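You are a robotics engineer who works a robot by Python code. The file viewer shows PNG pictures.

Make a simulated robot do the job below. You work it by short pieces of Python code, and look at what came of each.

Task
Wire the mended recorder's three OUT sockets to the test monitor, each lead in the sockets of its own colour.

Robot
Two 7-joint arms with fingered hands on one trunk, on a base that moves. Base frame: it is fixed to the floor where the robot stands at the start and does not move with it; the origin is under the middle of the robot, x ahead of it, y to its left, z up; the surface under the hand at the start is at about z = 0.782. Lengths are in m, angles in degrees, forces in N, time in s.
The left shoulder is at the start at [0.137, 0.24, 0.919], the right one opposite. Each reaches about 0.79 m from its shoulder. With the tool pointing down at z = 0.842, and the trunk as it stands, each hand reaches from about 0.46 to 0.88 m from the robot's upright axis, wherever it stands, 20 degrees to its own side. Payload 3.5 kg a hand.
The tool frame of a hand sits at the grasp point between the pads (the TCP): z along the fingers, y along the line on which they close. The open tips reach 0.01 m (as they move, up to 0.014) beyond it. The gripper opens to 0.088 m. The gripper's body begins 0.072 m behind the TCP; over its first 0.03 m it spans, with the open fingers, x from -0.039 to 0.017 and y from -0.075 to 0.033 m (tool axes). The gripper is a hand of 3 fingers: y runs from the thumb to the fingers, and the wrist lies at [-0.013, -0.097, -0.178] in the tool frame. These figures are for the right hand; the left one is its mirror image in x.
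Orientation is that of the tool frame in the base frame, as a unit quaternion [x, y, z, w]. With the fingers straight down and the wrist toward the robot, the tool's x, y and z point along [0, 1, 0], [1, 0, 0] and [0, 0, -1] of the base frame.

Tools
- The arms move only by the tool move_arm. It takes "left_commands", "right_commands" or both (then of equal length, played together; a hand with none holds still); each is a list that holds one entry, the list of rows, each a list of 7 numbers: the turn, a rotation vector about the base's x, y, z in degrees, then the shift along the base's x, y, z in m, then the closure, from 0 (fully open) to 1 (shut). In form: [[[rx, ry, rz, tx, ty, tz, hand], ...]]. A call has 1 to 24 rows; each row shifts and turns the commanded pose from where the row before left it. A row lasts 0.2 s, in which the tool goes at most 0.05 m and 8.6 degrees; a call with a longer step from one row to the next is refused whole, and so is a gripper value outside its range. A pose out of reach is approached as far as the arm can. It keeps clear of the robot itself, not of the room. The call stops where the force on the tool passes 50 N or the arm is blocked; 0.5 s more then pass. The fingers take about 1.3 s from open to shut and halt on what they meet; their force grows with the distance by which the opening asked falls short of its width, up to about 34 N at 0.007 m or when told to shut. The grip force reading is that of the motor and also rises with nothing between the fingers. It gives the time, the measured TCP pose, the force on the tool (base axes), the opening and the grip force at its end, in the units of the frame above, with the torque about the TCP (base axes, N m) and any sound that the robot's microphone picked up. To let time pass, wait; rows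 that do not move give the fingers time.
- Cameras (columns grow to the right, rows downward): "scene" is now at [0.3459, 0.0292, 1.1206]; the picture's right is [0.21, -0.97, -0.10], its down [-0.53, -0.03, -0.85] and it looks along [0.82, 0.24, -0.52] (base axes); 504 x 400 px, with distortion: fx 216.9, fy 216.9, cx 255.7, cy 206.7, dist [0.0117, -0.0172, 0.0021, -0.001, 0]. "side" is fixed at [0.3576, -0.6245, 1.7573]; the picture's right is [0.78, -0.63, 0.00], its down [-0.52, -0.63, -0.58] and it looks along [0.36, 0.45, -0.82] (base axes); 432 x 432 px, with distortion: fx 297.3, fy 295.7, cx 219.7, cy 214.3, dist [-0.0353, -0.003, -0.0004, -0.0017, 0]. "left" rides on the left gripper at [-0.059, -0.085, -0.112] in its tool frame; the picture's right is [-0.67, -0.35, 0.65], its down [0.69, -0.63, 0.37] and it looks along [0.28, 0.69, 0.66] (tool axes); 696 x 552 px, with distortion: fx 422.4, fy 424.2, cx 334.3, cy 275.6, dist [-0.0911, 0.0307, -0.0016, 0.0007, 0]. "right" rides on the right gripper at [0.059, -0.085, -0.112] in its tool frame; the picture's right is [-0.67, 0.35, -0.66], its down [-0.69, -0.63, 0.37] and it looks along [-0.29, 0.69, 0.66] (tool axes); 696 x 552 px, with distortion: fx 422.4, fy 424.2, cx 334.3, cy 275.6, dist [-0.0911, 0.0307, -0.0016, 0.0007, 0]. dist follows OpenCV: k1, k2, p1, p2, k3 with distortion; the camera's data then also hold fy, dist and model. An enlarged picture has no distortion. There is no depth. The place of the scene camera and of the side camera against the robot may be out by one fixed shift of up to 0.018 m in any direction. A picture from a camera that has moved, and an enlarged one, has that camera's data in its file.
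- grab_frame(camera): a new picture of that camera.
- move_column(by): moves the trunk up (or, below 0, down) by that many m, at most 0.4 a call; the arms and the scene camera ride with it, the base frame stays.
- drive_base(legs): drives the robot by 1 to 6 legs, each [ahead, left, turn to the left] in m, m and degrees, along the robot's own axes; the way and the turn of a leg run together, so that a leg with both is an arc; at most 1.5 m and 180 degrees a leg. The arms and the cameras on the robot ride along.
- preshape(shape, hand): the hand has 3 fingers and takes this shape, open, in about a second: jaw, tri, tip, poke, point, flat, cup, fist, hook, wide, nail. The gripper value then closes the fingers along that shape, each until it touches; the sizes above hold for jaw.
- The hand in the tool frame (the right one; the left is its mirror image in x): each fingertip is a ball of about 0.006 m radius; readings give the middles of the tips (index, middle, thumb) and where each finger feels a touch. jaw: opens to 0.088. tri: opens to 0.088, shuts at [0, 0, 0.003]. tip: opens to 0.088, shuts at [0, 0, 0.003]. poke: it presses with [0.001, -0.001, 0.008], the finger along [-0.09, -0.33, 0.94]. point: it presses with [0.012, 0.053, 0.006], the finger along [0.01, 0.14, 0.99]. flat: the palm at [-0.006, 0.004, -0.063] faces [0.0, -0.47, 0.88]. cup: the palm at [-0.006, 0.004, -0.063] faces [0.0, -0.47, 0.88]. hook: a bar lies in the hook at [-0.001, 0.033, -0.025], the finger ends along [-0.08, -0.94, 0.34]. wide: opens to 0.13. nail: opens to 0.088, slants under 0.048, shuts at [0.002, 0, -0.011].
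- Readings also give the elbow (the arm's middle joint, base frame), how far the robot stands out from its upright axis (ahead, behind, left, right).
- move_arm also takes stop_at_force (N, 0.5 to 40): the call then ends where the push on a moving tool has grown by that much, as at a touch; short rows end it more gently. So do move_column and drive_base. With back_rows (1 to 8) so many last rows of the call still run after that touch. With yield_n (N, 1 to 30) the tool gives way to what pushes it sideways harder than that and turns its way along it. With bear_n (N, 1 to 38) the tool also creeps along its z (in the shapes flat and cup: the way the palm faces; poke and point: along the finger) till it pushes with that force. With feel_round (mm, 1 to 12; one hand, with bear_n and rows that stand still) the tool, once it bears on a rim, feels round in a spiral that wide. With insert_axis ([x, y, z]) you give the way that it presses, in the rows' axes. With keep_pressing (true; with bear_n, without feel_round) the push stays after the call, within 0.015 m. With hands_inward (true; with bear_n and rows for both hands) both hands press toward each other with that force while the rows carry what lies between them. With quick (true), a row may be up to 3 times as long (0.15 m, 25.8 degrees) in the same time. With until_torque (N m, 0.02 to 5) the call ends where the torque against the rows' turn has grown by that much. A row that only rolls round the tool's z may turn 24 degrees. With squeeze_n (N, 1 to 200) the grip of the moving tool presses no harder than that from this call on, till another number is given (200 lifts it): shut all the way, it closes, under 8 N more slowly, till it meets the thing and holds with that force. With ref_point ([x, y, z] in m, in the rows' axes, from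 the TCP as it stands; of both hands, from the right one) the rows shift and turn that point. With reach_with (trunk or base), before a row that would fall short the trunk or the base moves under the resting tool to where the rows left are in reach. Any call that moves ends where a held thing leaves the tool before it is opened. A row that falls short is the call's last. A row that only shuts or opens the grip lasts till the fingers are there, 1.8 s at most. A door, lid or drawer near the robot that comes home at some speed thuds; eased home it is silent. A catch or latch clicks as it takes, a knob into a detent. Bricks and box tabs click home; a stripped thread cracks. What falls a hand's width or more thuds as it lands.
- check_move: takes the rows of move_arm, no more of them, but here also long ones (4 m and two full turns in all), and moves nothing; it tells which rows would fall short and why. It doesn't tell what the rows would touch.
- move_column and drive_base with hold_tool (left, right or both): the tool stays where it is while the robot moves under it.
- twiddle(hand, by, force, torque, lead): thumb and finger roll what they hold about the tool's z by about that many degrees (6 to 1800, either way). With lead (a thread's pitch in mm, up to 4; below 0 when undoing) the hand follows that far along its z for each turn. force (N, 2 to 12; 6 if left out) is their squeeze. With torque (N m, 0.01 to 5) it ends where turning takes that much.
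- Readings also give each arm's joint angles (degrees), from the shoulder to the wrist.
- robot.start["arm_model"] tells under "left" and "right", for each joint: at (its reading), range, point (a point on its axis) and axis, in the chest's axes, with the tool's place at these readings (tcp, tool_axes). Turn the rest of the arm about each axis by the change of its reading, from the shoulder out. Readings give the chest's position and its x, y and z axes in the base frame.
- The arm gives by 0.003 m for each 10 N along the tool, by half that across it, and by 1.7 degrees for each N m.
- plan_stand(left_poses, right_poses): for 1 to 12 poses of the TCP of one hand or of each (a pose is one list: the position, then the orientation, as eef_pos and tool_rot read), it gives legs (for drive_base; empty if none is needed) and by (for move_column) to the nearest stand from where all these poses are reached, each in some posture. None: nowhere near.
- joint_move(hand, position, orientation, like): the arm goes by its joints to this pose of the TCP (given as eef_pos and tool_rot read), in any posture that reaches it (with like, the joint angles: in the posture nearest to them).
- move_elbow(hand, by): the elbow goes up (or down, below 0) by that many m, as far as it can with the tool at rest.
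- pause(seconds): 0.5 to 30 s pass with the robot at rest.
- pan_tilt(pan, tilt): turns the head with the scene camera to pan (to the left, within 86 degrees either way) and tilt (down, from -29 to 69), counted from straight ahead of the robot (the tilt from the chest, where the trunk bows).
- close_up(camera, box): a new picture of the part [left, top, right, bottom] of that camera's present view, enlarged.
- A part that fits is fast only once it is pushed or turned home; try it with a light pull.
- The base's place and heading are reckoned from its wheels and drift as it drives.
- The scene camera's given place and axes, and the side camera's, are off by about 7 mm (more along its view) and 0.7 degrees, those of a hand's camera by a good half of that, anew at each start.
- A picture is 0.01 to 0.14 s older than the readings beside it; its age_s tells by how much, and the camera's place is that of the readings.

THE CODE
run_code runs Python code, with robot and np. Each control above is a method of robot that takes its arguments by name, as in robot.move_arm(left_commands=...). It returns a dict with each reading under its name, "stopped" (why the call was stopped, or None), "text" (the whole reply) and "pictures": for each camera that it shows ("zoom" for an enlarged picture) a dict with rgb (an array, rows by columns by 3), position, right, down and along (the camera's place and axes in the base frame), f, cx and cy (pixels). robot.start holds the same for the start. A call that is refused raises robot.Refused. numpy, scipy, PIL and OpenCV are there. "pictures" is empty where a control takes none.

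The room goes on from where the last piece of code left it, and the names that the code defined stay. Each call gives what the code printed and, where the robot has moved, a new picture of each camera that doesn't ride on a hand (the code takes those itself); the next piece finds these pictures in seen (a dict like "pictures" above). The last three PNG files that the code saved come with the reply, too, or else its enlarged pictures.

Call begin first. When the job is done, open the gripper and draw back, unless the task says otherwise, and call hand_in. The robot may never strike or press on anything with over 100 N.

Request:
begin()

```text
The code runs in /workdir/runs/start0.
clock: 0.0
left_eef_pos: [0.3929, 0.3538, 1.0523]
left_tool_rot: [0.707, 0.707, 0.0, 0.0]
left_wrist_force: [0.1, -0.2, -0.7]
left_moment: [0.0, 0.03, -0.02]
left_width: 0.0877
left_grip_force: 0.1
left_shape: jaw
left_fingertips: [[-0.0047, 0.0488, 0.0023], [0.0094, 0.0502, 0.0034], [0.0004, -0.0504, 0.0016]]
left_joint angles: [1.1, 105.5, 88.7, 113.4, 164.2, -143.4, 98.6]
left_elbow: [0.1884, 0.5235, 1.0163]
right_eef_pos: [0.5007, -0.0694, 1.0174]
right_tool_rot: [0.707, 0.707, 0.0, -0.001]
right_wrist_force: [-0.3, -0.2, 0.2]
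right_moment: [0.0, -0.03, 0.01]
right_width: 0.0875
right_grip_force: 0.1
right_shape: jaw
right_fingertips: [[0.0046, 0.0493, 0.0019], [-0.0087, 0.0507, 0.0031], [0.0003, -0.0497, 0.0004]]
right_joint angles: [157.5, 64.6, -82.9, 112.2, -116.8, 110.9, -135.0]
right_elbow: [0.3475, -0.3606, 1.1458]
trunk travel left (down, up): [-0.04, 0.415]
robot x, y, heading: [-0.0005, -0.0003, 0.3]
stands out: [0.565, 0.248, 0.589, 0.417]
chest position: [0.1059, 0.002, 0.9337]
chest axes: [[0.8989, -0.0004, -0.4381], [0.0, 1.0, -0.001], [0.4381, 0.0009, 0.8989]]
head pan, tilt: [13.8, 6.0]
at 0 s; pictures: scene, side
```

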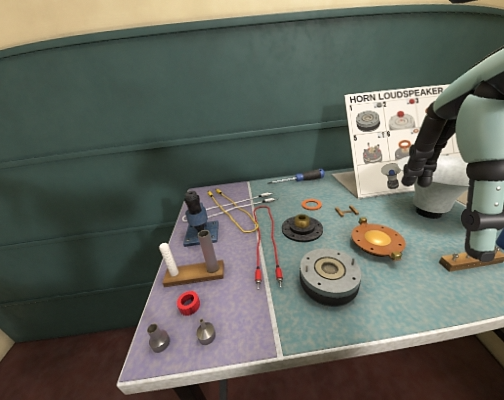

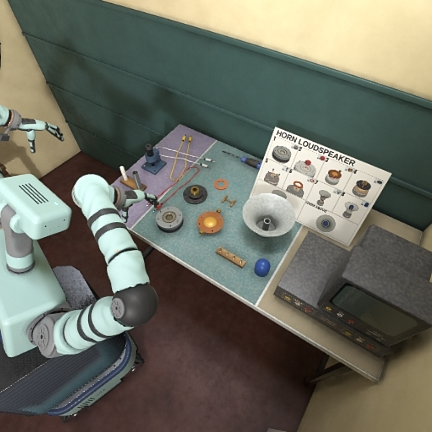

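```python
from PIL import Image
import cv2, os
def save(p,name):
    Image.fromarray(p['rgb']).save(name)
r=robot.close_up(camera='side',box=[260,215,432,387]); save(r['pictures']['zoom'],'a.png'); print(r['text'])
r=robot.close_up(camera='side',box=[110,110,240,240]); save(r['pictures']['zoom'],'b.png')
r=robot.close_up(camera='scene',box=[170,165,330,305]); save(r['pictures']['zoom'],'c.png')
print(robot.start.keys())
print(robot.start['arm_model'])
print({k:(v if k!='rgb' else v.shape) for k,v in r['pictures']['zoom'].items()})
print({k:(v if k!='rgb' else v.shape) for k,v in robot.start['pictures']['scene'].items()})
```

```text
2.39 times; it has an f, cx and cy of its own
dict_keys(['stopped', 'text', 'clock', 'left_eef_pos', 'left_tool_rot', 'left_wrist_force', 'left_moment', 'left_width', 'left_grip_force', 'left_shape', 'left_fingertips', 'left_joint angles', 'left_elbow', 'right_eef_pos', 'right_tool_rot', 'right_wrist_force', 'right_moment', 'right_width', 'right_grip_force', 'right_shape', 'right_fingertips', 'right_joint angles', 'right_elbow', 'trunk travel left (down, up)', 'robot x, y, heading', 'stands out', 'chest position', 'chest axes', 'head pan, tilt', 'pictures', 'arm_model'])
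{'left': {'at': [1.13, 105.53, 88.7, 113.36, 164.18, -143.37, 98.59], 'range': [[-66.0, 170.0], [-23.0, 147.0], [-147.0, 147.0], [2.0, 144.0], [-164.0, 164.0], [-164.0, 164.0], [-172.0, 172.0]], 'point': [[0.0355, 0.1721, 0.0], [0.0359, 0.2395, 0.0001], [0.0358, 0.3265, 0.0243], [0.0355, 0.5218, 0.1088], [0.0354, 0.4867, 0.1981], [0.0353, 0.3646, 0.3493], [0.0844, 0.3646, 0.3245]], 'axis': [[0.0017, -0.9551, -0.2964], [0.9997, -0.0054, 0.0233], [0.001, -0.9632, -0.2686], [1.0, 0.0007, 0.0014], [0.0007, 0.6285, -0.7778], [-0.8324, 0.1302, -0.5386], [-0.8926, -0.0005, 0.4508]], 'slides': [False, False, False, False, False, False, False], 'tcp': [0.2007, 0.352, 0.2325], 'tool_axes': [[0.0002, 1.0, 0.0014], [0.8972, -0.0008, 0.4416], [0.4416, 0.0012, -0.8972]]}, 'right': {'at': [157.53, 64.6, -82.91, 112.16, -116.84, 110.95, -134.99], 'range': [[-66.0, 170.0], [-23.0, 147.0], [-147.0, 147.0], [2.0, 144.0], [-164.0, 164.0], [-164.0, 164.0], [-172.0, 172.0]], 'point': [[0.0356, -0.1739, -0.0003], [0.0431, -0.23, 0.0363], [0.0662, -0.2769, 0.11], [0.1247, -0.3617, 0.2961], [0.1383, -0.2759, 0.337], [0.1489, -0.084, 0.3659], [0.1979, -0.084, 0.3411]], 'axis': [[-0.0009, -0.9556, 0.2946], [0.9257, -0.1122, -0.3612], [0.2553, -0.5192, 0.8157], [-0.9531, 0.0068, 0.3027], [0.0544, 0.9873, 0.149], [0.1697, 0.6136, -0.7712], [0.8922, 0.0009, -0.4516]], 'slides': [False, False, False, False, False, False, False], 'tcp': [0.3142, -0.0711, 0.249], 'tool_axes': [[-0.0001, 1.0, 0.0019], [0.8976, -0.0008, 0.4408], [0.4408, 0.0017, -0.8976]]}}
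{'position': array([0.3459, 0.0292, 1.1206]), 'right': array([ 0.2138, -0.9714, -0.1032]), 'down': array([-0.5272, -0.0258, -0.8493]), 'along': array([ 0.8224,  0.236 , -0.5177]), 'f': 614.4, 'cx': 267.8, 'cy': 118.3, 'age_s': 0.054, 'rgb': (396, 504, 3)}
{'position': array([0.3459, 0.0292, 1.1206]), 'right': array([ 0.2138, -0.9714, -0.1032]), 'down': array([-0.5272, -0.0258, -0.8493]), 'along': array([ 0.8224,  0.236 , -0.5177]), 'f': 216.9, 'cx': 255.7, 'cy': 206.7, 'fy': 216.9, 'dist': array([ 0.0117, -0.0172,  0.0021, -0.001 ,  0.    ]), 'model': 'radial', 'age_s': 0.054, 'rgb': (400, 504, 3)}
at 0 s; pictures: a.png, b.png, c.png
```

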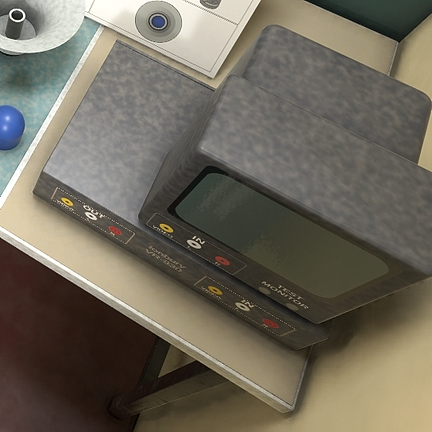

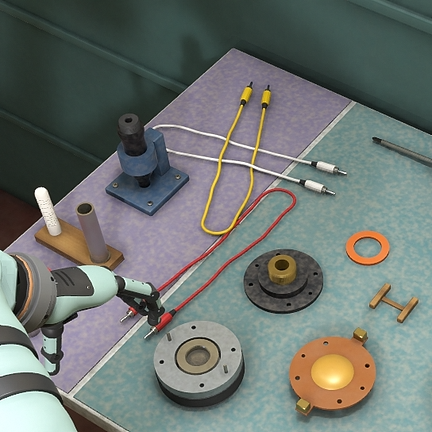

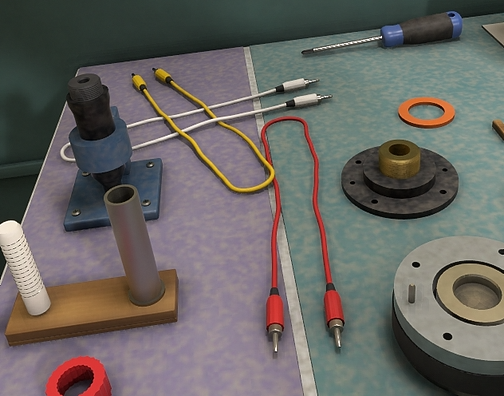

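```python
r=robot.pan_tilt(pan=-50,tilt=10); print(r['text'])
r=robot.grab_frame(camera='scene'); save(r['pictures']['scene'],'a.png')
r=robot.grab_frame(camera='right'); save(r['pictures']['right'],'b.png')
r=robot.grab_frame(camera='left'); save(r['pictures']['left'],'c.png')
```

```text
clock: 1.7
left_eef_pos: [0.3928, 0.3535, 1.0523]
left_tool_rot: [0.707, 0.707, -0.001, 0.0]
left_wrist_force: [0.0, 0.1, 0.5]
left_moment: [0.0, -0.01, 0.0]
left_width: 0.0877
left_grip_force: 0.1
left_shape: jaw
left_fingertips: [[-0.0047, 0.0488, 0.0023], [0.0094, 0.0502, 0.0034], [0.0004, -0.0504, 0.0016]]
left_joint angles: [1.1, 105.6, 88.7, 113.4, 164.2, -143.3, 98.6]
left_elbow: [0.1884, 0.5235, 1.0163]
right_eef_pos: [0.501, -0.0696, 1.017]
right_tool_rot: [0.707, 0.707, -0.001, 0.0]
right_wrist_force: [-0.6, 0.0, 0.5]
right_moment: [0.0, -0.01, 0.03]
right_width: 0.0875
right_grip_force: 0.1
right_shape: jaw
right_fingertips: [[0.0046, 0.0493, 0.0019], [-0.0087, 0.0507, 0.0031], [0.0003, -0.0497, 0.0004]]
right_joint angles: [157.5, 64.6, -83.0, 112.1, -116.8, 110.9, -135.0]
right_elbow: [0.3457, -0.3597, 1.1474]
trunk travel left (down, up): [-0.04, 0.415]
robot x, y, heading: [-0.0005, -0.0003, 0.3]
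stands out: [0.566, 0.248, 0.589, 0.417]
chest position: [0.1059, 0.002, 0.9337]
chest axes: [[0.8989, -0.0004, -0.4381], [0.0, 1.0, -0.001], [0.4381, 0.0009, 0.8989]]
head pan, tilt: [-49.9, 10.0]
at 2 s; pictures: scene, side, a.png, b.png, c.png
```

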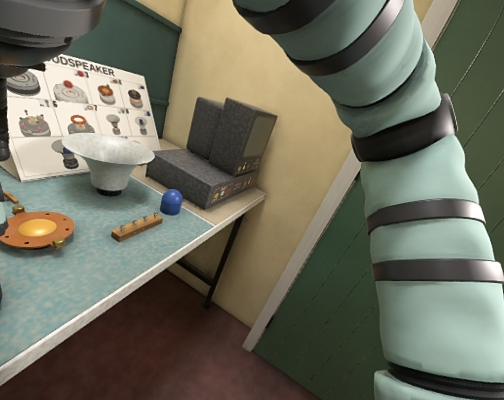

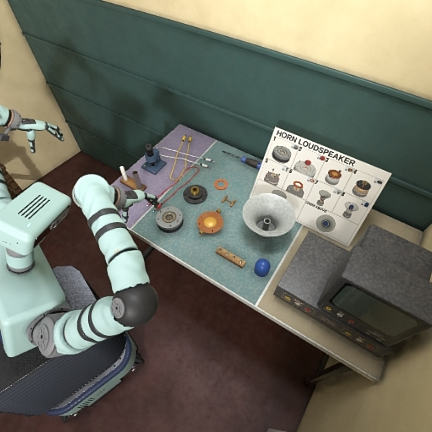

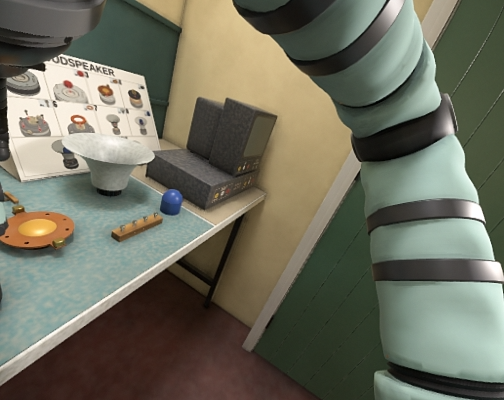

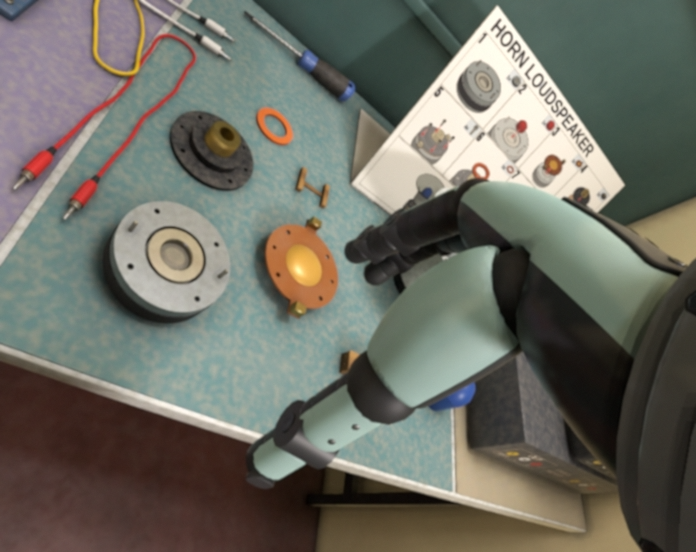

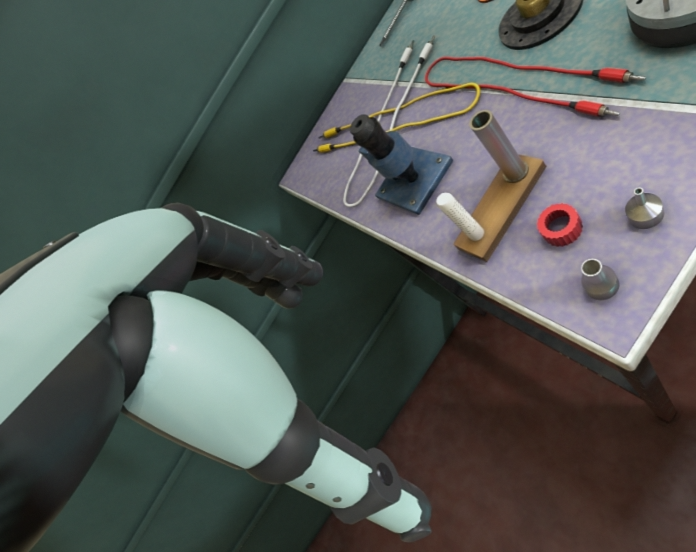

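```python
from scipy.spatial.transform import Rotation as Rot
np.set_printoptions(precision=4,suppress=True,linewidth=150)
def KD(p):
    K=np.array([[p['f'],0,p['cx']],[0,p.get('fy',p['f']),p['cy']],[0,0,1.]])
    D=np.array(p.get('dist',np.zeros(5)),float)
    return K,D
def RC(p):
    M=np.array([p['right'],p['down'],p['along']],float).T
    U,S,Vt=np.linalg.svd(M); return U@Vt
def ray(p,u,v):
    K,D=KD(p)
    n=cv2.undistortPointsIter(np.array([[[u,v]]],float),K,D,None,None,(3,50,1e-9))[0,0]
    d=RC(p)@np.array([n[0],n[1],1.]); return np.array(p['position'],float),d/np.linalg.norm(d)
def onz(p,u,v,z=0.782):
    o,d=ray(p,u,v); return o+d*(z-o[2])/d[2]
def onplane(p,u,v,p0,n):
    o,d=ray(p,u,v); return o+d*((np.array(p0)-o)@n)/(d@n)
def proj(p,X):
    K,D=KD(p); X=np.atleast_2d(np.array(X,float))
    Xc=(X-np.array(p['position']))@RC(p)
    return cv2.projectPoints(Xc,np.zeros(3),np.zeros(3),K,D)[0][:,0,:].squeeze()
def tri(obs):
    A=np.zeros((3,3));b=np.zeros(3);rs=[]
    for p,u,v in obs:
        o,d=ray(p,u,v);M=np.eye(3)-np.outer(d,d);A+=M;b+=M@o;rs.append((o,M))
    X=np.linalg.solve(A,b); return X,[round(float(np.linalg.norm(M@(X-o))),4) for o,M in rs]
def grab(c): return robot.grab_frame(camera=c)['pictures'][c]
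def zoom(c,box): return robot.close_up(camera=c,box=[int(x) for x in box])['pictures']['zoom']
sd=grab('side'); sc0=robot.start['pictures']['scene']; sc1=grab('scene'); rc=grab('right'); lc=grab('left')
print('table corners side', onz(sd,180,124), onz(sd,378,382), onz(sd,256,306), onz(sd,127,226))
print('scene0', onz(sc0,119,382), onz(sc0,279,357), onz(sc0,186,187), onz(sc0,248,182))
print('scene1', onz(sc1,265,194), onz(sc1,215,227))
print('right', onz(rc,584,528), onz(rc,455,490))
print('left', onz(lc,279,185), onz(lc,632,365))
print('red plugs', onz(lc,615,75,.788), onz(lc,592,109,.788), onz(rc,38,165,.788), onz(rc,85,193,.788))
print('yellow', onz(lc,332,132,.788), onz(lc,326,148,.788))
print('white', onz(lc,406,55,.788), onz(lc,427,50,.788), onz(rc,215,27,.788), onz(rc,210,45,.788))
z1=zoom('scene',[195,140,275,220]); save(z1,'a.png')
z2=zoom('side',[270,275,400,375]); save(z2,'b.png')
```

```text
table corners side [0.9919 0.4794 0.782 ] [ 0.7704 -0.8513  0.782 ] [ 0.6489 -0.4565  0.782 ] [0.4736 0.0935 0.782 ]
scene0 [0.4238 0.2753 0.782 ] [0.4924 0.0638 0.782 ] [1.0124 0.4864 0.782 ] [1.0559 0.2511 0.782 ]
scene1 [ 0.774  -0.8333  0.782 ] [ 0.655  -0.4665  0.782 ]
right [ 0.7888 -0.832   0.782 ] [ 0.6635 -0.454   0.782 ]
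left [0.9798 0.4668 0.782 ] [0.4007 0.2761 0.782 ]
red plugs [0.6134 0.0843 0.788 ] [0.6029 0.1234 0.788 ] [0.6148 0.1169 0.788 ] [0.6254 0.0787 0.788 ]
yellow [0.9497 0.3318 0.788 ] [0.9305 0.3566 0.788 ]
white [0.9342 0.1664 0.788 ] [0.8987 0.1455 0.788 ] [0.9385 0.1636 0.788 ] [0.9028 0.1451 0.788 ]
at 2 s; pictures: a.png, b.png
```

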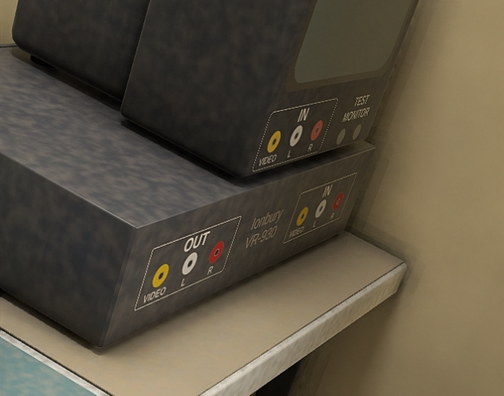

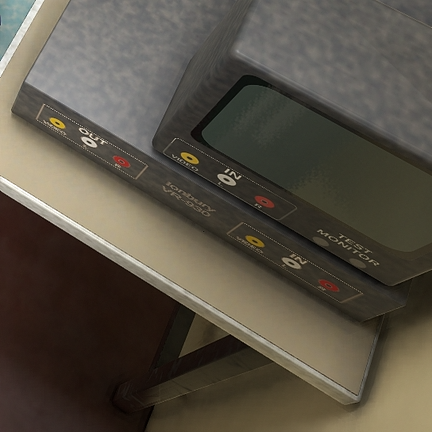

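```python
S={}
for n,a,b in [('oy',(161,275),(57,123)),('ow',(190,263),(89,142)),('or',(216,251),(121,162)),('my',(273,141),(189,157)),('mw',(296,135),(226,179)),('mr',(316,130),(265,202)),('iy',(302,216),(254,242)),('ir',(339,200),(329,286))]:
    X,e=tri([(z1,*a),(z2,*b)]); S[n]=X; print(n,X,e)
for n,a,b in [('c_top',(136,229),(22,86)),('c_bot',(103,347),(12,113))]:
    print(n,tri([(z1,*a),(z2,*b)]))
z=zoom('left',[300,20,520,195]); save(z,'a.png')
z=zoom('right',[60,0,260,160]); save(z,'b.png')
z=zoom('side',[150,125,222,197]); save(z,'c.png')
```

```text
oy [ 0.7282 -0.5108  0.836 ] [0.0001, 0.0001]
ow [ 0.7393 -0.5435  0.8347] [0.0002, 0.0002]
or [ 0.7498 -0.5758  0.8341] [0.001, 0.001]
my [ 0.7691 -0.6156  0.9056] [0.0001, 0.0001]
mw [ 0.7795 -0.6486  0.9051] [0.0, 0.0]
mr [ 0.7911 -0.6825  0.9034] [0.0004, 0.0004]
iy [ 0.7913 -0.7027  0.8301] [0.0014, 0.0014]
ir [ 0.8128 -0.769   0.8297] [0.0012, 0.0012]
c_top (array([ 0.7129, -0.4686,  0.8783]), [0.0015, 0.0015])
c_bot (array([ 0.7149, -0.4693,  0.7989]), [0.0004, 0.0004])
at 2 s; pictures: a.png, b.png, c.png
```

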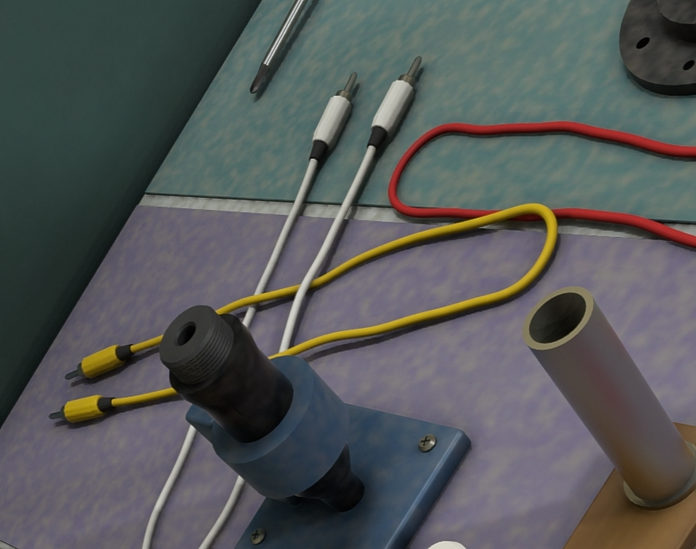

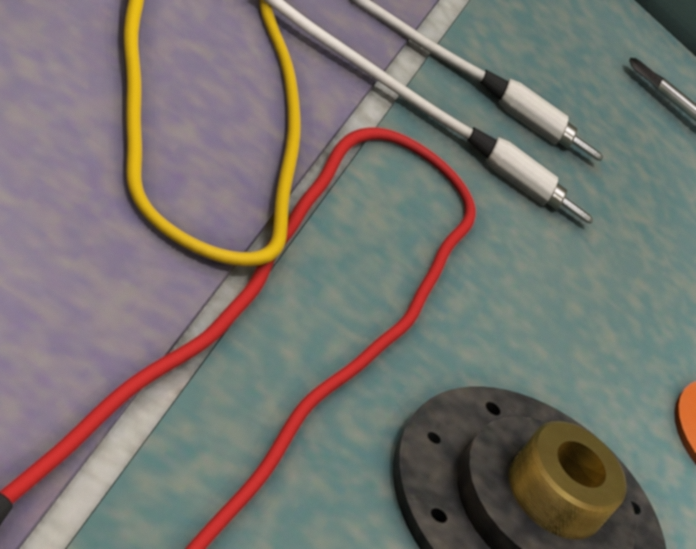

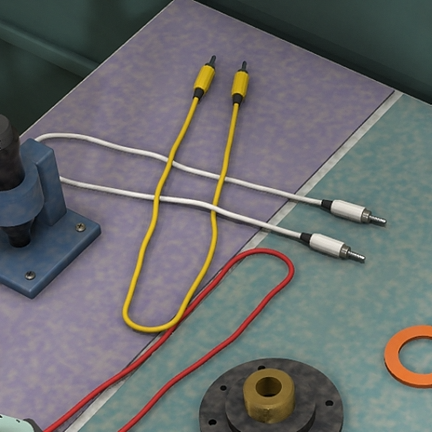

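```python
import time
def brief(r,h=None):
    out=[f"t={r['clock']} stopped={r['stopped']} base={r['robot x, y, heading']} chest={r['chest position']} travel={r['trunk travel left (down, up)']}"]
    for s in (['left','right'] if h is None else [h]):
        out.append(f" {s}: pos={r[s+'_eef_pos']} q={r[s+'_tool_rot']} F={r[s+'_wrist_force']} w={r[s+'_width']} g={r[s+'_grip_force']} j={r[s+'_joint angles']} elb={r[s+'_elbow']}")
    print('\n'.join(out))
print('floor corner left', onz(sc0,14,343,0), onz(sc0,0,358,0), onz(sc0,100,328,0))
print('right wall floor', onz(sc1,213,303,0), onz(sc1,243,346,0), onz(sc1,310,398,0))
print('side: left wall', onz(sd,80,150,0), onz(sd,40,178,0), 'right wall', onz(sd,316,385,0), onz(sd,295,430,0))
chest_tab=[(robot.start['chest position'],robot.start['chest axes'],robot.start['trunk travel left (down, up)'])]
r=robot.move_column(by=0.2); print(r['text'])
chest_tab.append((r['chest position'],r['chest axes'],r['trunk travel left (down, up)']))
ims=[]
for pan,tilt in [(80,25),(-85,25),(0,60)]:
    r=robot.pan_tilt(pan=pan,tilt=tilt); ims.append(grab('scene'))
for i,p in enumerate(ims): save(p,f'{"abc"[i]}.png')
```

```text
floor corner left [0.6309 1.6057 0.    ] [0.5447 1.6011 0.    ] [0.8056 1.1503 0.    ]
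right wall floor [ 0.8196 -0.8315  0.    ] [ 0.5297 -0.8146  0.    ] [ 0.1546 -0.923   0.    ]
side: left wall [0.6335 1.6231 0.    ] [0.2458 1.521  0.    ] right wall [ 0.8387 -0.8294  0.    ] [ 0.6107 -0.8953  0.    ]
clock: 4.8
left_eef_pos: [0.3936, 0.3547, 1.2507]
left_tool_rot: [0.708, 0.706, -0.001, 0.0]
left_wrist_force: [0.7, 0.2, -0.2]
left_moment: [0.01, 0.0, 0.01]
left_width: 0.0877
left_grip_force: 0.0
left_shape: jaw
left_fingertips: [[-0.0047, 0.0488, 0.0023], [0.0094, 0.0502, 0.0034], [0.0004, -0.0504, 0.0016]]
left_joint angles: [9.9, 114.0, 37.0, 109.5, 138.4, -101.6, 66.5]
left_elbow: [0.0814, 0.5101, 1.2948]
right_eef_pos: [0.5036, -0.0682, 1.2157]
right_tool_rot: [0.708, 0.706, 0.0, -0.001]
right_wrist_force: [-0.4, 1.0, -0.1]
right_moment: [-0.02, 0.0, -0.02]
right_width: 0.0876
right_grip_force: 0.1
right_shape: jaw
right_fingertips: [[0.0046, 0.0493, 0.0019], [-0.0087, 0.0507, 0.0031], [0.0003, -0.0497, 0.0004]]
right_joint angles: [132.2, 56.2, -89.7, 99.7, -114.7, 93.3, -135.7]
right_elbow: [0.278, -0.3388, 1.3726]
trunk travel left (down, up): [-0.24, 0.215]
robot x, y, heading: [-0.0005, -0.0003, 0.3]
stands out: [0.568, 0.23, 0.583, 0.405]
chest position: [0.012, 0.0005, 1.1621]
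chest axes: [[0.9918, -0.0001, -0.1278], [0.0, 1.0, -0.001], [0.1278, 0.001, 0.9918]]
head pan, tilt: [-50.0, 10.0]
at 12 s; pictures: scene, side, a.png, b.png, c.png
```

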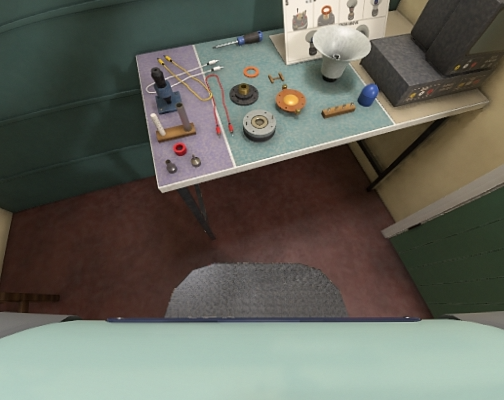

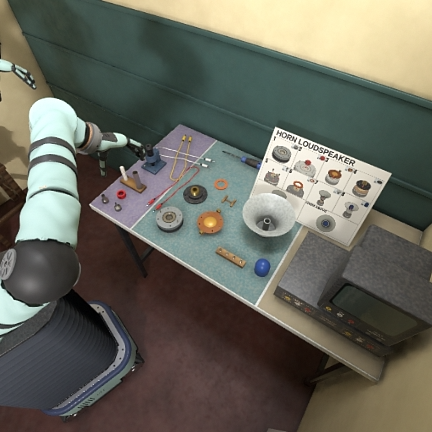

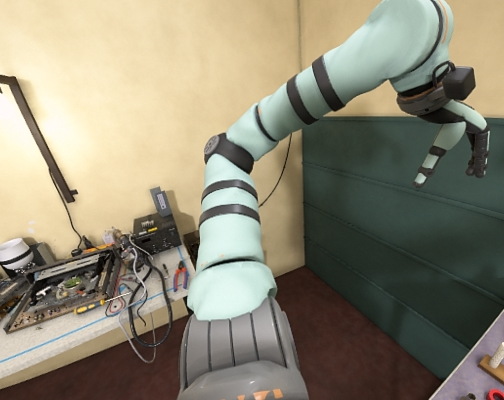

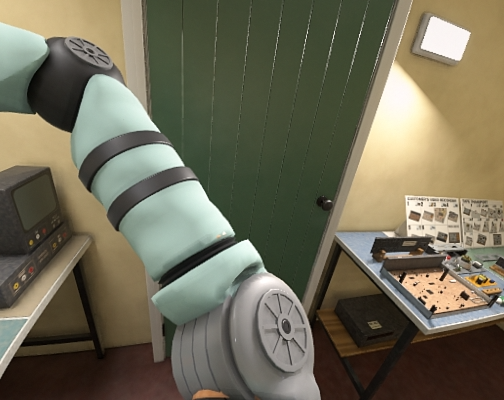

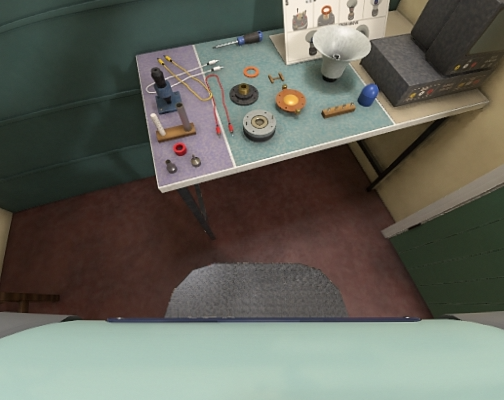

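```python
th=np.radians(17.8); eu=np.array([np.cos(th),np.sin(th),0]); ev=np.array([-np.sin(th),np.cos(th),0]); ez=np.array([0,0,1.])
RT=np.array([eu,ev,ez]).T
def T(p): return np.array(p)@RT
def B(p): return RT@np.array(p)
a,b,c=ims
print('table', T(onz(c,160,188)), T(onz(c,490,101)), T(onz(c,136,54)), T(onz(c,236,166)))
print('wall', T(onz(c,383,235,0)), T(onz(c,428,315,0)), T(onz(c,349,143,0)), T(onz(c,13,211,0)))
print('door', T(onz(b,104,349,0)), T(onz(b,160,362,0)), T(onz(b,20,356,0)))
print('bench right', T(onz(b,336,233,.78)), T(onz(b,420,333,.78)), T(onz(b,500,315,.78)), T(onz(b,364,399,0)))
print('bench left', T(onz(a,0,375,.78)), T(onz(a,185,300,.78)), T(onz(a,305,265,0)))
print('base front', onz(c,215,264,0.25), onz(c,290,264,0.25), onz(c,166,315,.25), onz(c,345,315,.25))
for k in S: print(k,T(S[k]))
AM=robot.start['arm_model']
def fk_chest(h,q,full=False):
    m=AM[h]; R=np.eye(3); t=np.zeros(3); pts=[]; axs=[]
    for i in range(7):
        p=R@np.array(m['point'][i])+t; ax=R@np.array(m['axis'][i]); ax/=np.linalg.norm(ax)
        pts.append(p); axs.append(ax)
        Ri=Rot.from_rotvec(ax*np.radians(q[i]-m['at'][i])).as_matrix()
        t=Ri@(t-p)+p; R=Ri@R
    P=R@np.array(m['tcp'])+t; A=R@np.array(m['tool_axes']).T
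    return (P,A,np.array(pts),np.array(axs)) if full else (P,A)
def fk(h,q,cp,ca):
    P,A,pts,axs=fk_chest(h,q,True); C=np.array(ca).T
    return C@P+cp, C@A, pts@C.T+cp, axs@C.T
for h in ['left','right']:
    P,A,pts,axs=fk(h,r[h+'_joint angles'],np.array(r['chest position']),r['chest axes'])
    print(P,r[h+'_eef_pos'],Rot.from_matrix(A).as_quat(),pts[3],r[h+'_elbow'])
z=zoom('side',[0,260,170,430]); save(z,'a.png')
```

```text
table [0.4741 0.1271 0.782 ] [ 0.4705 -1.0128  0.782 ] [1.0829 0.1316 0.782 ] [ 0.4787 -0.0935  0.782 ]
wall [ 0.2234 -0.9092  0.    ] [-0.25   -0.9121 -0.    ] [ 0.9289 -1.0384  0.    ] [1.1154 1.3231 0.    ]
door [ 0.5535 -1.0508  0.    ] [ 0.2321 -0.9327  0.    ] [ 0.9778 -1.0561  0.    ]
bench right [-0.7314 -1.0458  0.78  ] [-0.682  -0.4472  0.78  ] [-1.111  -0.4523  0.78  ] [-0.8707 -0.5659  0.    ]
bench left [-0.4723  0.7609  0.78  ] [0.0763 0.7293 0.78  ] [1.0704 1.31   0.    ]
base front [0.2801 0.195  0.25  ] [ 0.2793 -0.1654  0.25  ] [0.0623 0.3947 0.25  ] [ 0.0601 -0.3946  0.25  ]
oy [ 0.5372 -0.7089  0.836 ]
ow [ 0.5377 -0.7434  0.8347]
or [ 0.5379 -0.7775  0.8341]
my [ 0.5441 -0.8212  0.9056]
mw [ 0.5439 -0.8559  0.9051]
mr [ 0.5446 -0.8916  0.9034]
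iy [ 0.5386 -0.911   0.8301]
ir [ 0.5388 -0.9807  0.8297]
[0.3866 0.3537 1.2541] [0.392, 0.3539, 1.2513] [0.7077 0.7065 0.0018 0.0017] [0.0791 0.5081 1.2955] [0.0826, 0.5086, 1.2955]
[ 0.4963 -0.0696  1.2199] [0.5021, -0.0686, 1.2171] [0.7077 0.7066 0.0023 0.0009] [ 0.2741 -0.3404  1.3743] [0.2771, -0.3435, 1.3748]
at 12 s; pictures: a.png
```

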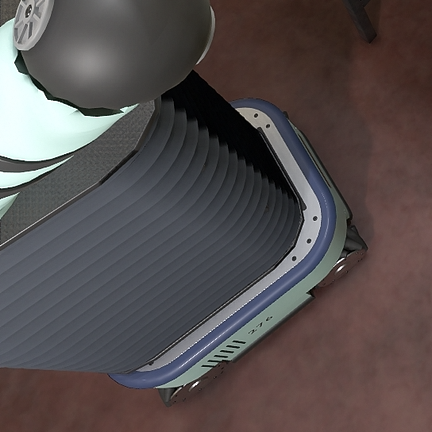

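```python
def state():
    return robot.pause(seconds=0.5)
def hold(h,c,n=1,**kw):
    return robot.move_arm(**{h+'_commands':[[[0,0,0,0,0,0,c]]*n]},**kw)
r=robot.pan_tilt(pan=-10,tilt=5)
r=hold('right',0.85); print(r['text'])
p=grab('scene'); uv=proj(p,r['right_eef_pos']); print(uv)
z=zoom('scene',[uv[0]-70,uv[1]-110,uv[0]+90,uv[1]+17]); save(z,'a.png')
save(grab('right'),'b.png')
p=grab('side'); uv=proj(p,r['right_eef_pos'])
z=zoom('side',[uv[0]-90,uv[1]-80,uv[0]+30,uv[1]+40]); save(z,'c.png')
```

```text
clock: 16.4
left_eef_pos: [0.392, 0.3539, 1.2514]
left_tool_rot: [0.708, 0.706, 0.0, 0.001]
left_wrist_force: [0.0, -0.7, 0.0]
left_mean force: [-0.01, 0.08, 0.11]
left_moment: [0.01, -0.01, -0.03]
left_width: 0.0877
left_grip_force: 0.0
left_shape: jaw
left_fingertips: [[-0.0047, 0.0488, 0.0023], [0.0094, 0.0502, 0.0034], [0.0004, -0.0504, 0.0016]]
left_joint angles: [10.0, 113.9, 37.1, 109.6, 138.5, -101.9, 66.8]
left_elbow: [0.0826, 0.5086, 1.2955]
right_eef_pos: [0.5002, -0.07, 1.2181]
right_tool_rot: [0.707, 0.707, 0.0, 0.0]
right_wrist_force: [0.0, 0.1, 0.1]
right_mean force: [0.02, -0.02, -0.07]
right_moment: [0.02, -0.03, -0.01]
right_width: 0.014
right_grip_force: 0.1
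right_shape: jaw
right_fingertips: [[0.0046, 0.0118, 0.0031], [-0.0093, 0.0121, 0.0028], [0.0001, -0.0125, 0.0024]]
right_joint angles: [132.5, 56.7, -89.6, 100.1, -114.6, 93.5, -135.8]
right_elbow: [0.2723, -0.3436, 1.3762]
right joints allow a turn about the tool's z of: [110.0, -30.0]
trunk travel left (down, up): [-0.24, 0.215]
robot x, y, heading: [-0.0005, -0.0003, 0.3]
stands out: [0.546, 0.23, 0.583, 0.407]
chest position: [0.0097, 0.0014, 1.1621]
chest axes: [[0.9919, -0.0001, -0.1268], [0.0, 1.0, -0.001], [0.1268, 0.001, 0.9919]]
head pan, tilt: [-9.9, 5.0]
[250.2432 283.35  ]
at 16 s; pictures: scene, side, a.png, b.png, c.png
```

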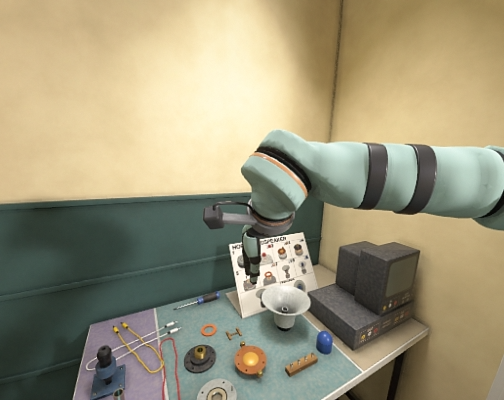

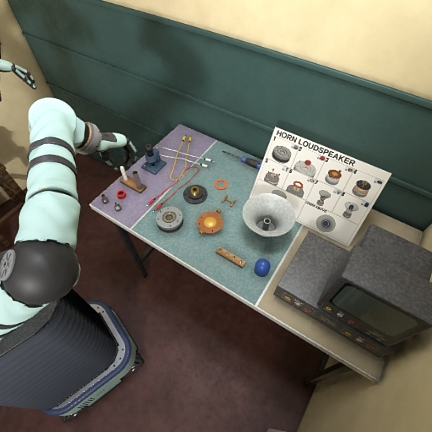

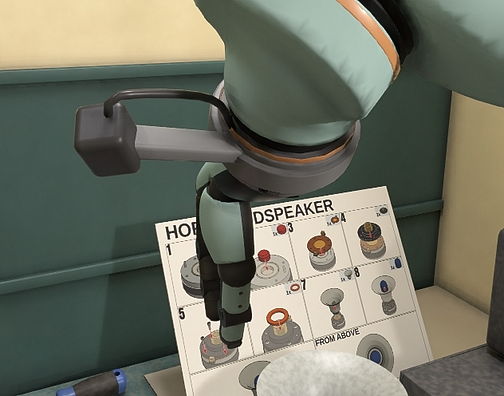

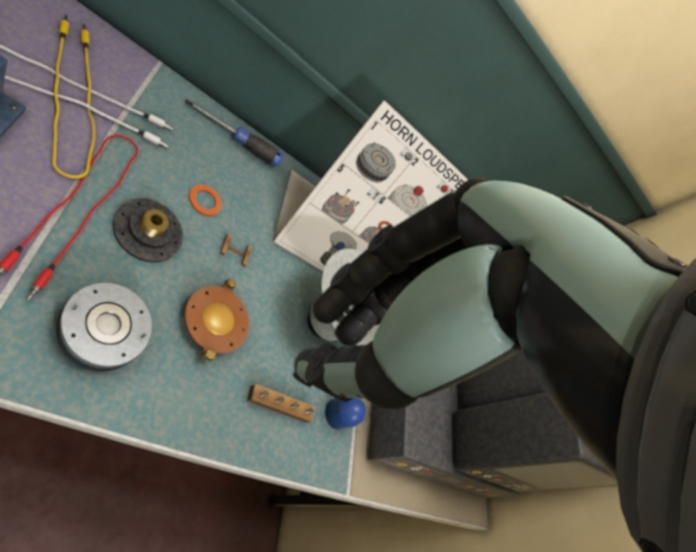

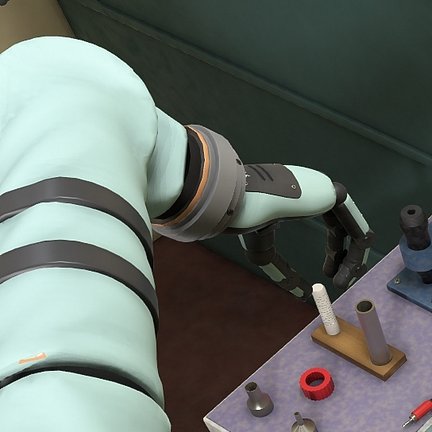

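```python
ST={'r':r}; CL={'left':0.0,'right':0.85}
def upd(r): ST['r']=r; return r
def pose(h,r=None):
    r=r or ST['r']; return np.array(r[h+'_eef_pos'],float), Rot.from_quat(r[h+'_tool_rot']).as_matrix()
def mkrows(h,P=None,R=None,c=None,step=0.03,astep=6,n=None,frm=None):
    P0,R0=frm if frm is not None else pose(h)
    P=P0 if P is None else np.array(P,float); R=R0 if R is None else R
    rv=np.degrees(Rot.from_matrix(R@R0.T).as_rotvec()); d=P-P0
    if n is None: n=max(1,int(np.ceil(np.linalg.norm(d)/step)),int(np.ceil(np.linalg.norm(rv)/astep)))
    c=CL[h] if c is None else c
    return [[*(rv/n).tolist(),*(d/n).tolist(),float(c)] for i in range(n)]
def play(h,rows,**kw):
    for i in range(0,len(rows),24):
        r=upd(robot.move_arm(**{h+'_commands':[rows[i:i+24]]},**kw)); CL[h]=rows[i:i+24][-1][6]
        if r['stopped']: print('STOPPED',r['stopped']); break
    return r
def goto(h,P=None,R=None,c=None,step=0.03,astep=6,**kw):
    r=play(h,mkrows(h,P,R,c,step,astep),**kw)
    P1,R1=pose(h)
    e=0 if P is None else np.linalg.norm(P1-P); a=0 if R is None else np.degrees(Rot.from_matrix(R@R1.T).magnitude())
    if e>0.004 or a>1.5: print('goto err',h,round(e,4),round(a,1)); print(extra(r))
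    return r
def shift(h,d,**kw):
    P0,R0=pose(h); step=kw.pop('step',0.02); d=np.array(d,float)
    n=max(1,int(np.ceil(np.linalg.norm(d)/step)))
    return play(h,[[0,0,0,*(d/n).tolist(),CL[h]]]*n,**kw)
def grip(h,c,n=1,**kw):
    CL[h]=c; return upd(robot.move_arm(**{h+'_commands':[[[0,0,0,0,0,0,float(c)]]*n]},**kw))
def extra(r):
    known=('clock','left_','right_','trunk travel','robot x','stands out','chest ','head pan')
    return ' | '.join(l for l in r['text'].split('\n') if not l.startswith(known))
def rot(ax,deg): return Rot.from_rotvec(np.array(ax,float)/np.linalg.norm(ax)*np.radians(deg)).as_matrix()
def chk(h,P,R,frm=None):
    return robot.check_move(**{h+'_commands':[mkrows(h,P,R,n=12,frm=frm)]})['text']
P,R=pose('right')
Rn=rot(ez,75)@R
print(chk('right',P+[-0.04,0.03,0.05],Rn))
```

```text
right hand would fall short: row 7, 8, 9, 10, 11, 12 (row 7: joint 7 at its end (1 is at the shoulder); short by 0.005 m and 6.0 degrees; another posture of the arm reaches the last pose; with reach_with the robot looks for a place from which the rows are in reach)
right fingertips at the last pose, as now bent (base frame): [[0.459, -0.027, 1.266], [0.472, -0.031, 1.266], [0.457, -0.053, 1.267]]
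at 16 s; pictures: scene, side
```

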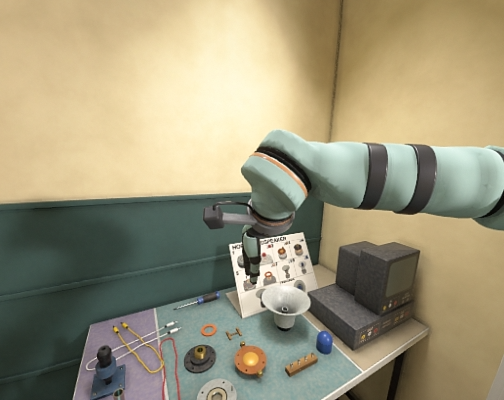

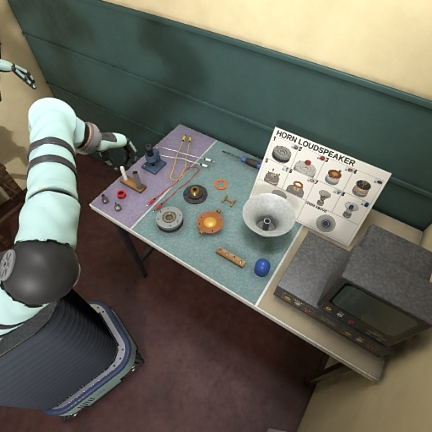

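```python
def rodr(ax,a):
    x,y,z=ax; K=np.array([[0,-z,y],[z,0,-x],[-y,x,0]]); return np.eye(3)+np.sin(a)*K+(1-np.cos(a))*K@K
AMn={h:dict(at=np.array(AM[h]['at']),pt=np.array(AM[h]['point']),ax=np.array([np.array(a)/np.linalg.norm(a) for a in AM[h]['axis']]),tcp=np.array(AM[h]['tcp']),A=np.array(AM[h]['tool_axes']).T,rng=np.array(AM[h]['range'])) for h in AM}
def fkc(h,q):
    m=AMn[h]; R=np.eye(3); t=np.zeros(3); pts=np.zeros((7,3)); axs=np.zeros((7,3)); dq=np.radians(q-m['at'])
    for i in range(7):
        p=R@m['pt'][i]+t; ax=R@m['ax'][i]; pts[i]=p; axs[i]=ax
        Ri=rodr(ax,dq[i]); t=Ri@(t-p)+p; R=Ri@R
    return R@m['tcp']+t,R@m['A'],pts,axs
def logR(M):
    v=np.array([M[2,1]-M[1,2],M[0,2]-M[2,0],M[1,0]-M[0,1]])/2; s=np.linalg.norm(v); c=(np.trace(M)-1)/2
    return v if s<1e-9 else v/s*np.arctan2(s,c)
def ikc(h,Pc,Rc,q0,fix=None,it=40):
    q=np.array(q0,float); rng=AMn[h]['rng']
    for k in range(it):
        P,A,pts,axs=fkc(h,q); e=np.r_[Pc-P,0.3*logR(Rc@A.T)]
        if np.linalg.norm(e)<3e-4: return q
        J=np.vstack([np.cross(axs,P-pts).T,0.3*axs.T])
        if fix is not None: J[:,fix]=0
        dq=J.T@np.linalg.solve(J@J.T+2e-4*np.eye(6),e); mx=np.abs(dq).max()
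        if mx>0.5: dq*=0.5/mx
        q=np.clip(q+np.degrees(dq),rng[:,0],rng[:,1])
    return None
def chest_at(x,y,hd,col):
    # col = travel above the lowest
    cx=np.interp(col,[0,0.04,0.24,0.455],[0.122,0.106,0.011,-0.03]); cz=np.interp(col,[0,0.04,0.24,0.455],[0.885,0.934,1.162,1.38]); pt=np.interp(col,[0,0.04,0.24,0.455],[29.5,26,7.3,0])
    Rz=rot(ez,hd); return np.array([x,y,0])+Rz@np.array([cx,0,cz]), Rz@rot([0,1,0],pt)
def chest_now():
    r=ST['r']; return np.array(r['chest position']),np.array(r['chest axes']).T
rs=np.random.RandomState(0)
def iks(h,P,R,ch,n=30):
    cp,C=ch; Pc=C.T@(P-cp); Rc=C.T@R; out=[]; rng=AMn[h]['rng']
    W=Pc+Rc@np.array([-0.013 if h=='right' else 0.013,-0.097,-0.178])
    if np.linalg.norm(W-np.array([0.036,-0.235 if h=='right' else 0.235,0.01]))>0.66: return out
    for k in range(n):
        q0=rng[:,0]+(rng[:,1]-rng[:,0])*(0.15+0.7*rs.rand(7))
        q=ikc(h,Pc,Rc,q0)
        if q is not None: out.append(q)
    return out
def margin(h,q): 
    rng=AMn[h]['rng']; return np.minimum(q-rng[:,0],rng[:,1]-q)
def armpts(h,q,ch):
    cp,C=ch; P,A,pts,axs=fkc(h,np.array(q,float)); P=C@P+cp; A=C@A; pts=pts@C.T+cp
    s=1 if h=='right' else -1
    L=[]
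    for f in np.linspace(0,1,5): L.append((pts[1]*(1-f)+pts[3]*f,0.068))
    for f in np.linspace(0,1,6)[1:]: L.append((pts[3]*(1-f)+pts[5]*f,0.058))
    for p,rr in [((-0.013,-0.07,-0.14),0.048),((-0.013,-0.045,-0.105),0.042),((-0.008,-0.01,-0.075),0.024),((-0.003,0.025,-0.05),0.02),((0.0,-0.035,-0.05),0.016),((0.068,-0.095,-0.125),0.026)]:
        L.append((P+A@np.array([s*p[0],p[1],p[2]]),rr))
    return L,pts
# obstacles in the table frame: lo, hi
OBS={'table':([0.475,-1.03,0.74],[1.09,0.135,0.782]),'rec':([0.538,-1.02,0.782],[0.80,-0.66,0.873]),'mon':([0.543,-1.03,0.87],[0.82,-0.79,1.10]),
 'wall':([-2,-2,0],[2,-1.05,3]),'door':([-0.75,-2,0],[0.25,-0.91,3]),'back':([1.095,-2,0],[2,2,3]),'poster':([0.85,-0.75,0.78],[1.05,-0.32,1.08]),
 'horn':([0.70,-0.58,0.78],[0.88,-0.40,0.92]),'press':([0.76,0.0,0.78],[0.86,0.11,0.92]),'tube':([0.62,-0.02,0.78],[0.70,0.12,0.90]),'low':([0.5,-0.62,0.78],[0.92,-0.15,0.83])}
def clear(h,q,ch,skip=()):
    L,pts=armpts(h,q,ch); best=(9,None)
    for i,(p,rr) in enumerate(L):
        pt=T(p)
        for k,(lo,hi) in OBS.items():
            if k in skip: continue
            d=np.linalg.norm(np.maximum(0,np.maximum(np.array(lo)-pt,pt-np.array(hi))))-rr
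            if d<best[0]: best=(round(d,3),k,i)
    return best
def selfclear(h,q):
    P,A,pts,axs=fkc(h,np.array(q,float)); lo=np.array([-0.12,-0.17,-0.6]); hi=np.array([0.13,0.17,0.08]); best=9
    for f in np.linspace(0,1,6):
        p=pts[3]*(1-f)+pts[5]*f
        best=min(best,np.linalg.norm(np.maximum(0,np.maximum(lo-p,p-hi)))-0.06, np.linalg.norm(p-np.array([0.08,0,0.26]))-0.17)
    return round(best,3)
def toolR(h,d,t,roll=0,sgn=None):
    # plug direction d (base), plug in tool = (sgn cos t,0,sin t); roll about d (0 = closing line level)
    d=np.array(d,float); d/=np.linalg.norm(d)
    if sgn is None: sgn=-1 if h=='right' else 1
    dn=-ez+d*(d@ez); dn/=np.linalg.norm(dn); t=np.radians(t)
    z=d*np.sin(t)+dn*np.cos(t); x=sgn*(d*np.cos(t)-dn*np.sin(t)); y=np.cross(z,x)
    return rot(d,roll)@np.array([x,y,z]).T
def best(h,P,R,ch,n=25,k=2,show=True):
    out=[]
    for q in iks(h,P,R,ch,n):
        c=clear(h,q,ch); m=margin(h,q).min(); sc=selfclear(h,q)
        out.append((min(m/25,c[0]/0.025,sc/0.03),q,m,c,sc))
    out.sort(key=lambda o:-o[0])
    if show:
        for o in out[:k]: print('   ',h,np.round(o[1]),'m',round(o[2]),o[3],'self',o[4],'elb',np.round(T(armpts(h,o[1],ch)[1][3]),2))
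        if not out: print('   ',h,'none')
    return out
t0=time.time()
for (u,v,hd,col) in [(0.05,-0.5,0,0.24),(0.05,-0.5,-20,0.24),(0.12,-0.5,-25,0.15),(0.1,-0.45,-40,0.2)]:
    b=B([u,v,0]); ch=chest_at(b[0],b[1],hd+17.8,col); print(u,v,hd,col)
    for h,k,roll in [('right','oy',0),('right','mr',-25),('left','oy',0),('left','mr',0)]:
        print(' ',k); best(h,S[k]-0.025*eu,toolR(h,eu,25,roll),ch,n=15,k=1)
print(time.time()-t0)
```

```text
0.05 -0.5 0 0.24
  oy
    right [  18.   18.    5.  110.   89. -110.  -46.] m 34 (np.float64(0.012), 'door', 4) self 0.104 elb [ 0.19 -0.83  0.88]
  mr
    right [ 66. -11.  77. 109.  73. 164. -60.] m 0 (np.float64(0.014), 'mon', 11) self 0.123 elb [ 0.36 -0.66  1.  ]
  oy
    left [ 76.   5. -77.  72.  59. -50.   8.] m 28 (np.float64(0.025), 'rec', 13) self 0.146 elb [ 0.39 -0.34  1.05]
  mr
    left none
0.05 -0.5 -20 0.24
  oy
    right [  36.    3.   -6.   89.   82. -112.  -55.] m 26 (np.float64(0.025), 'rec', 13) self 0.067 elb [ 0.18 -0.79  0.9 ]
  mr
    right [  50.   -1.   22.   88.   72. -150.  -60.] m 14 (np.float64(0.014), 'mon', 11) self 0.104 elb [ 0.24 -0.79  0.95]
  oy
    left [ 53.  22. -55.  96.  48. -73.  15.] m 45 (np.float64(0.025), 'rec', 13) self 0.147 elb [ 0.42 -0.33  0.97]
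  mr
    left [ 92.  -3. -78.  44.  72. -50.  12.] m 20 (np.float64(0.014), 'mon', 11) self 0.138 elb [ 0.4  -0.52  1.12]
0.12 -0.5 -25 0.15
  oy
    right [  41.   -6.   -3.  120.  117. -164.   -3.] m 0 (np.float64(0.025), 'rec', 13) self 0.064 elb [ 0.26 -0.77  0.79]
  mr
    right [  57.   32.   -4.  113.  136. -164.   -3.] m 0 (np.float64(-0.064), 'door', 3) self 0.193 elb [ 0.27 -0.95  0.88]
  oy
    left [ 84.  38. -71. 128.  64. -95.  62.] m 16 (np.float64(0.025), 'rec', 13) self 0.106 elb [ 0.61 -0.38  0.99]
  mr
    left [102.  12. -66.  83.  72. -86.  46.] m 35 (np.float64(0.014), 'mon', 11) self 0.147 elb [ 0.55 -0.53  1.04]
0.1 -0.45 -40 0.2
  oy
    right [ 123.   21. -137.   86.   33.   34.   11.] m 10 (np.float64(0.01), 'door', 4) self 0.145 elb [ 0.27 -0.83  1.22]
  mr
    right [ 64.   3.   2.  76. 152. 145.   9.] m 12 (np.float64(0.014), 'mon', 11) self 0.141 elb [ 0.23 -0.81  0.95]
  oy
    left [ 56.  41. -56. 121.  52. -94.  51.] m 23 (np.float64(0.025), 'rec', 13) self 0.147 elb [ 0.57 -0.36  0.96]
  mr
    left [ 65.  -3. -24.  78.  37. -98.  18.] m 20 (np.float64(0.014), 'mon', 11) self 0.127 elb [ 0.45 -0.54  0.94]
5.741767406463623
at 16 s; pictures: none, as the robot has not moved
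```

```python
r=upd(robot.pan_tilt(pan=15,tilt=28))
zs=zoom('side',[150,125,222,197])
for n,a,b in [('y1',(197,96),(213,56)),('y2',(236,102),(244,62)),('w1',(323,204),(385,223)),('w2',(302,237),(364,259))]:
    A_=T(onz(zs,*a,0.788)); B_=T(onz(zs,*b,0.788)); print(n,A_,B_,np.linalg.norm(A_-B_),np.degrees(np.arctan2(*(B_-A_)[[1,0]])))
for n,a,b in [('r1',(571,104),(619,116)),('r2',(593,73),(645,78))]:
    A_=T(onz(lc,*a,0.788)); B_=T(onz(lc,*b,0.788)); print(n,A_,B_,np.linalg.norm(A_-B_),np.degrees(np.arctan2(*(B_-A_)[[1,0]])))
def dirT(a): return B([np.cos(np.radians(a)),np.sin(np.radians(a)),0])
for (u,v,hd,col) in [(0.2,0.0,0,0.04),(0.2,0.0,0,0.12),(0.2,0.05,10,0.04),(0.22,0.05,0,0.0)]:
    b=B([u,v,0]); ch=chest_at(b[0],b[1],hd+17.8,col); print(u,v,hd,col)
    for h,P in [('right',B([1.0,0.025,0.79])),('left',B([0.99,0.055,0.79]))]:
        best(h,P,toolR(h,dirT(22),22),ch,n=15,k=1)
print(robot.plan_stand(right_poses=[[*B([1.0,0.025,0.79]),*Rot.from_matrix(toolR('right',dirT(22),22)).as_quat()]],left_poses=[[*B([0.99,0.055,0.79]),*Rot.from_matrix(toolR('left',dirT(22),22)).as_quat()]])['text'])
```

```text
y1 [0.99   0.0577 0.788 ] [1.0366 0.0764 0.788 ] 0.05020345530175472 21.911744947480805
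y2 [1.0015 0.0268 0.788 ] [1.0446 0.0504 0.788 ] 0.04910104461320822 28.751210095755514
w1 [ 0.9443 -0.0991  0.788 ] [ 0.9535 -0.1507  0.788 ] 0.05237707911857713 -79.96554096890372
w2 [ 0.9065 -0.106   0.788 ] [ 0.9132 -0.1585  0.788 ] 0.052930568417958415 -82.69188736005907
r1 [ 0.6359 -0.0698  0.788 ] [ 0.5831 -0.0627  0.788 ] 0.053238363611934555 172.3664232090313
r2 [ 0.6329 -0.1083  0.788 ] [ 0.5809 -0.1056  0.788 ] 0.05205066964948852 177.04835376074288
0.2 0.0 0 0.04
    right none
    left [115.  41. -79.  55. 113. -55. -22.] m 51 (np.float64(-0.026), 'press', 15) self 0.174 elb [0.66 0.28 0.96]
0.2 0.0 0 0.12
    right none
    left [ 100.   16.  -52.   15. -107.   57.   98.] m 13 (np.float64(-0.026), 'press', 15) self 0.159 elb [0.62 0.18 0.99]
0.2 0.05 10 0.04
    right [117.  41. -96.  25. -55.  87.  46.] m 23 (np.float64(0.035), 'table', 13) self 0.175 elb [ 0.71 -0.15  0.96]
    left none
0.22 0.05 0 0.0
    right none
    left [122.  41. -73.  63. 105. -64.  -6.] m 48 (np.float64(-0.026), 'press', 15) self 0.166 elb [0.7  0.32 0.92]
legs: [[0.45, 0.6, 0.0], [0.0, 0.0, -15.0]]
by: -0.2
at 18 s; pictures: scene, side, 039_zoom.png
```

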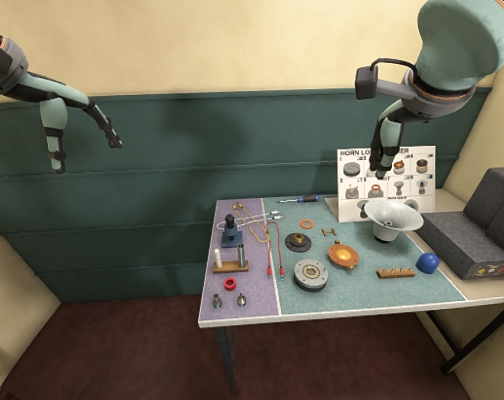

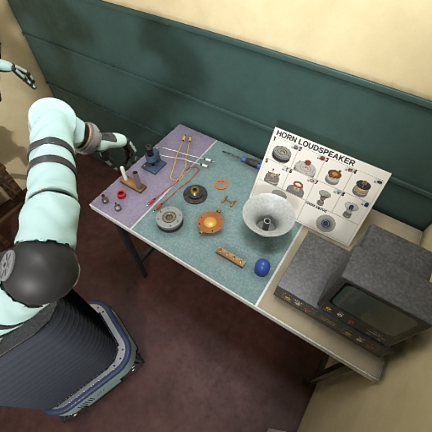

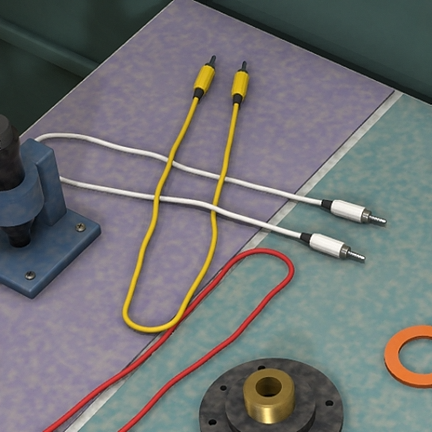

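```python
sc=grab('scene'); za=zoom('scene',[200,195,290,295]); save(za,'a.png')
zb=zoom('side',[105,125,205,225]); save(zb,'b.png')
```

```text
at 18 s; pictures: a.png, b.png
```

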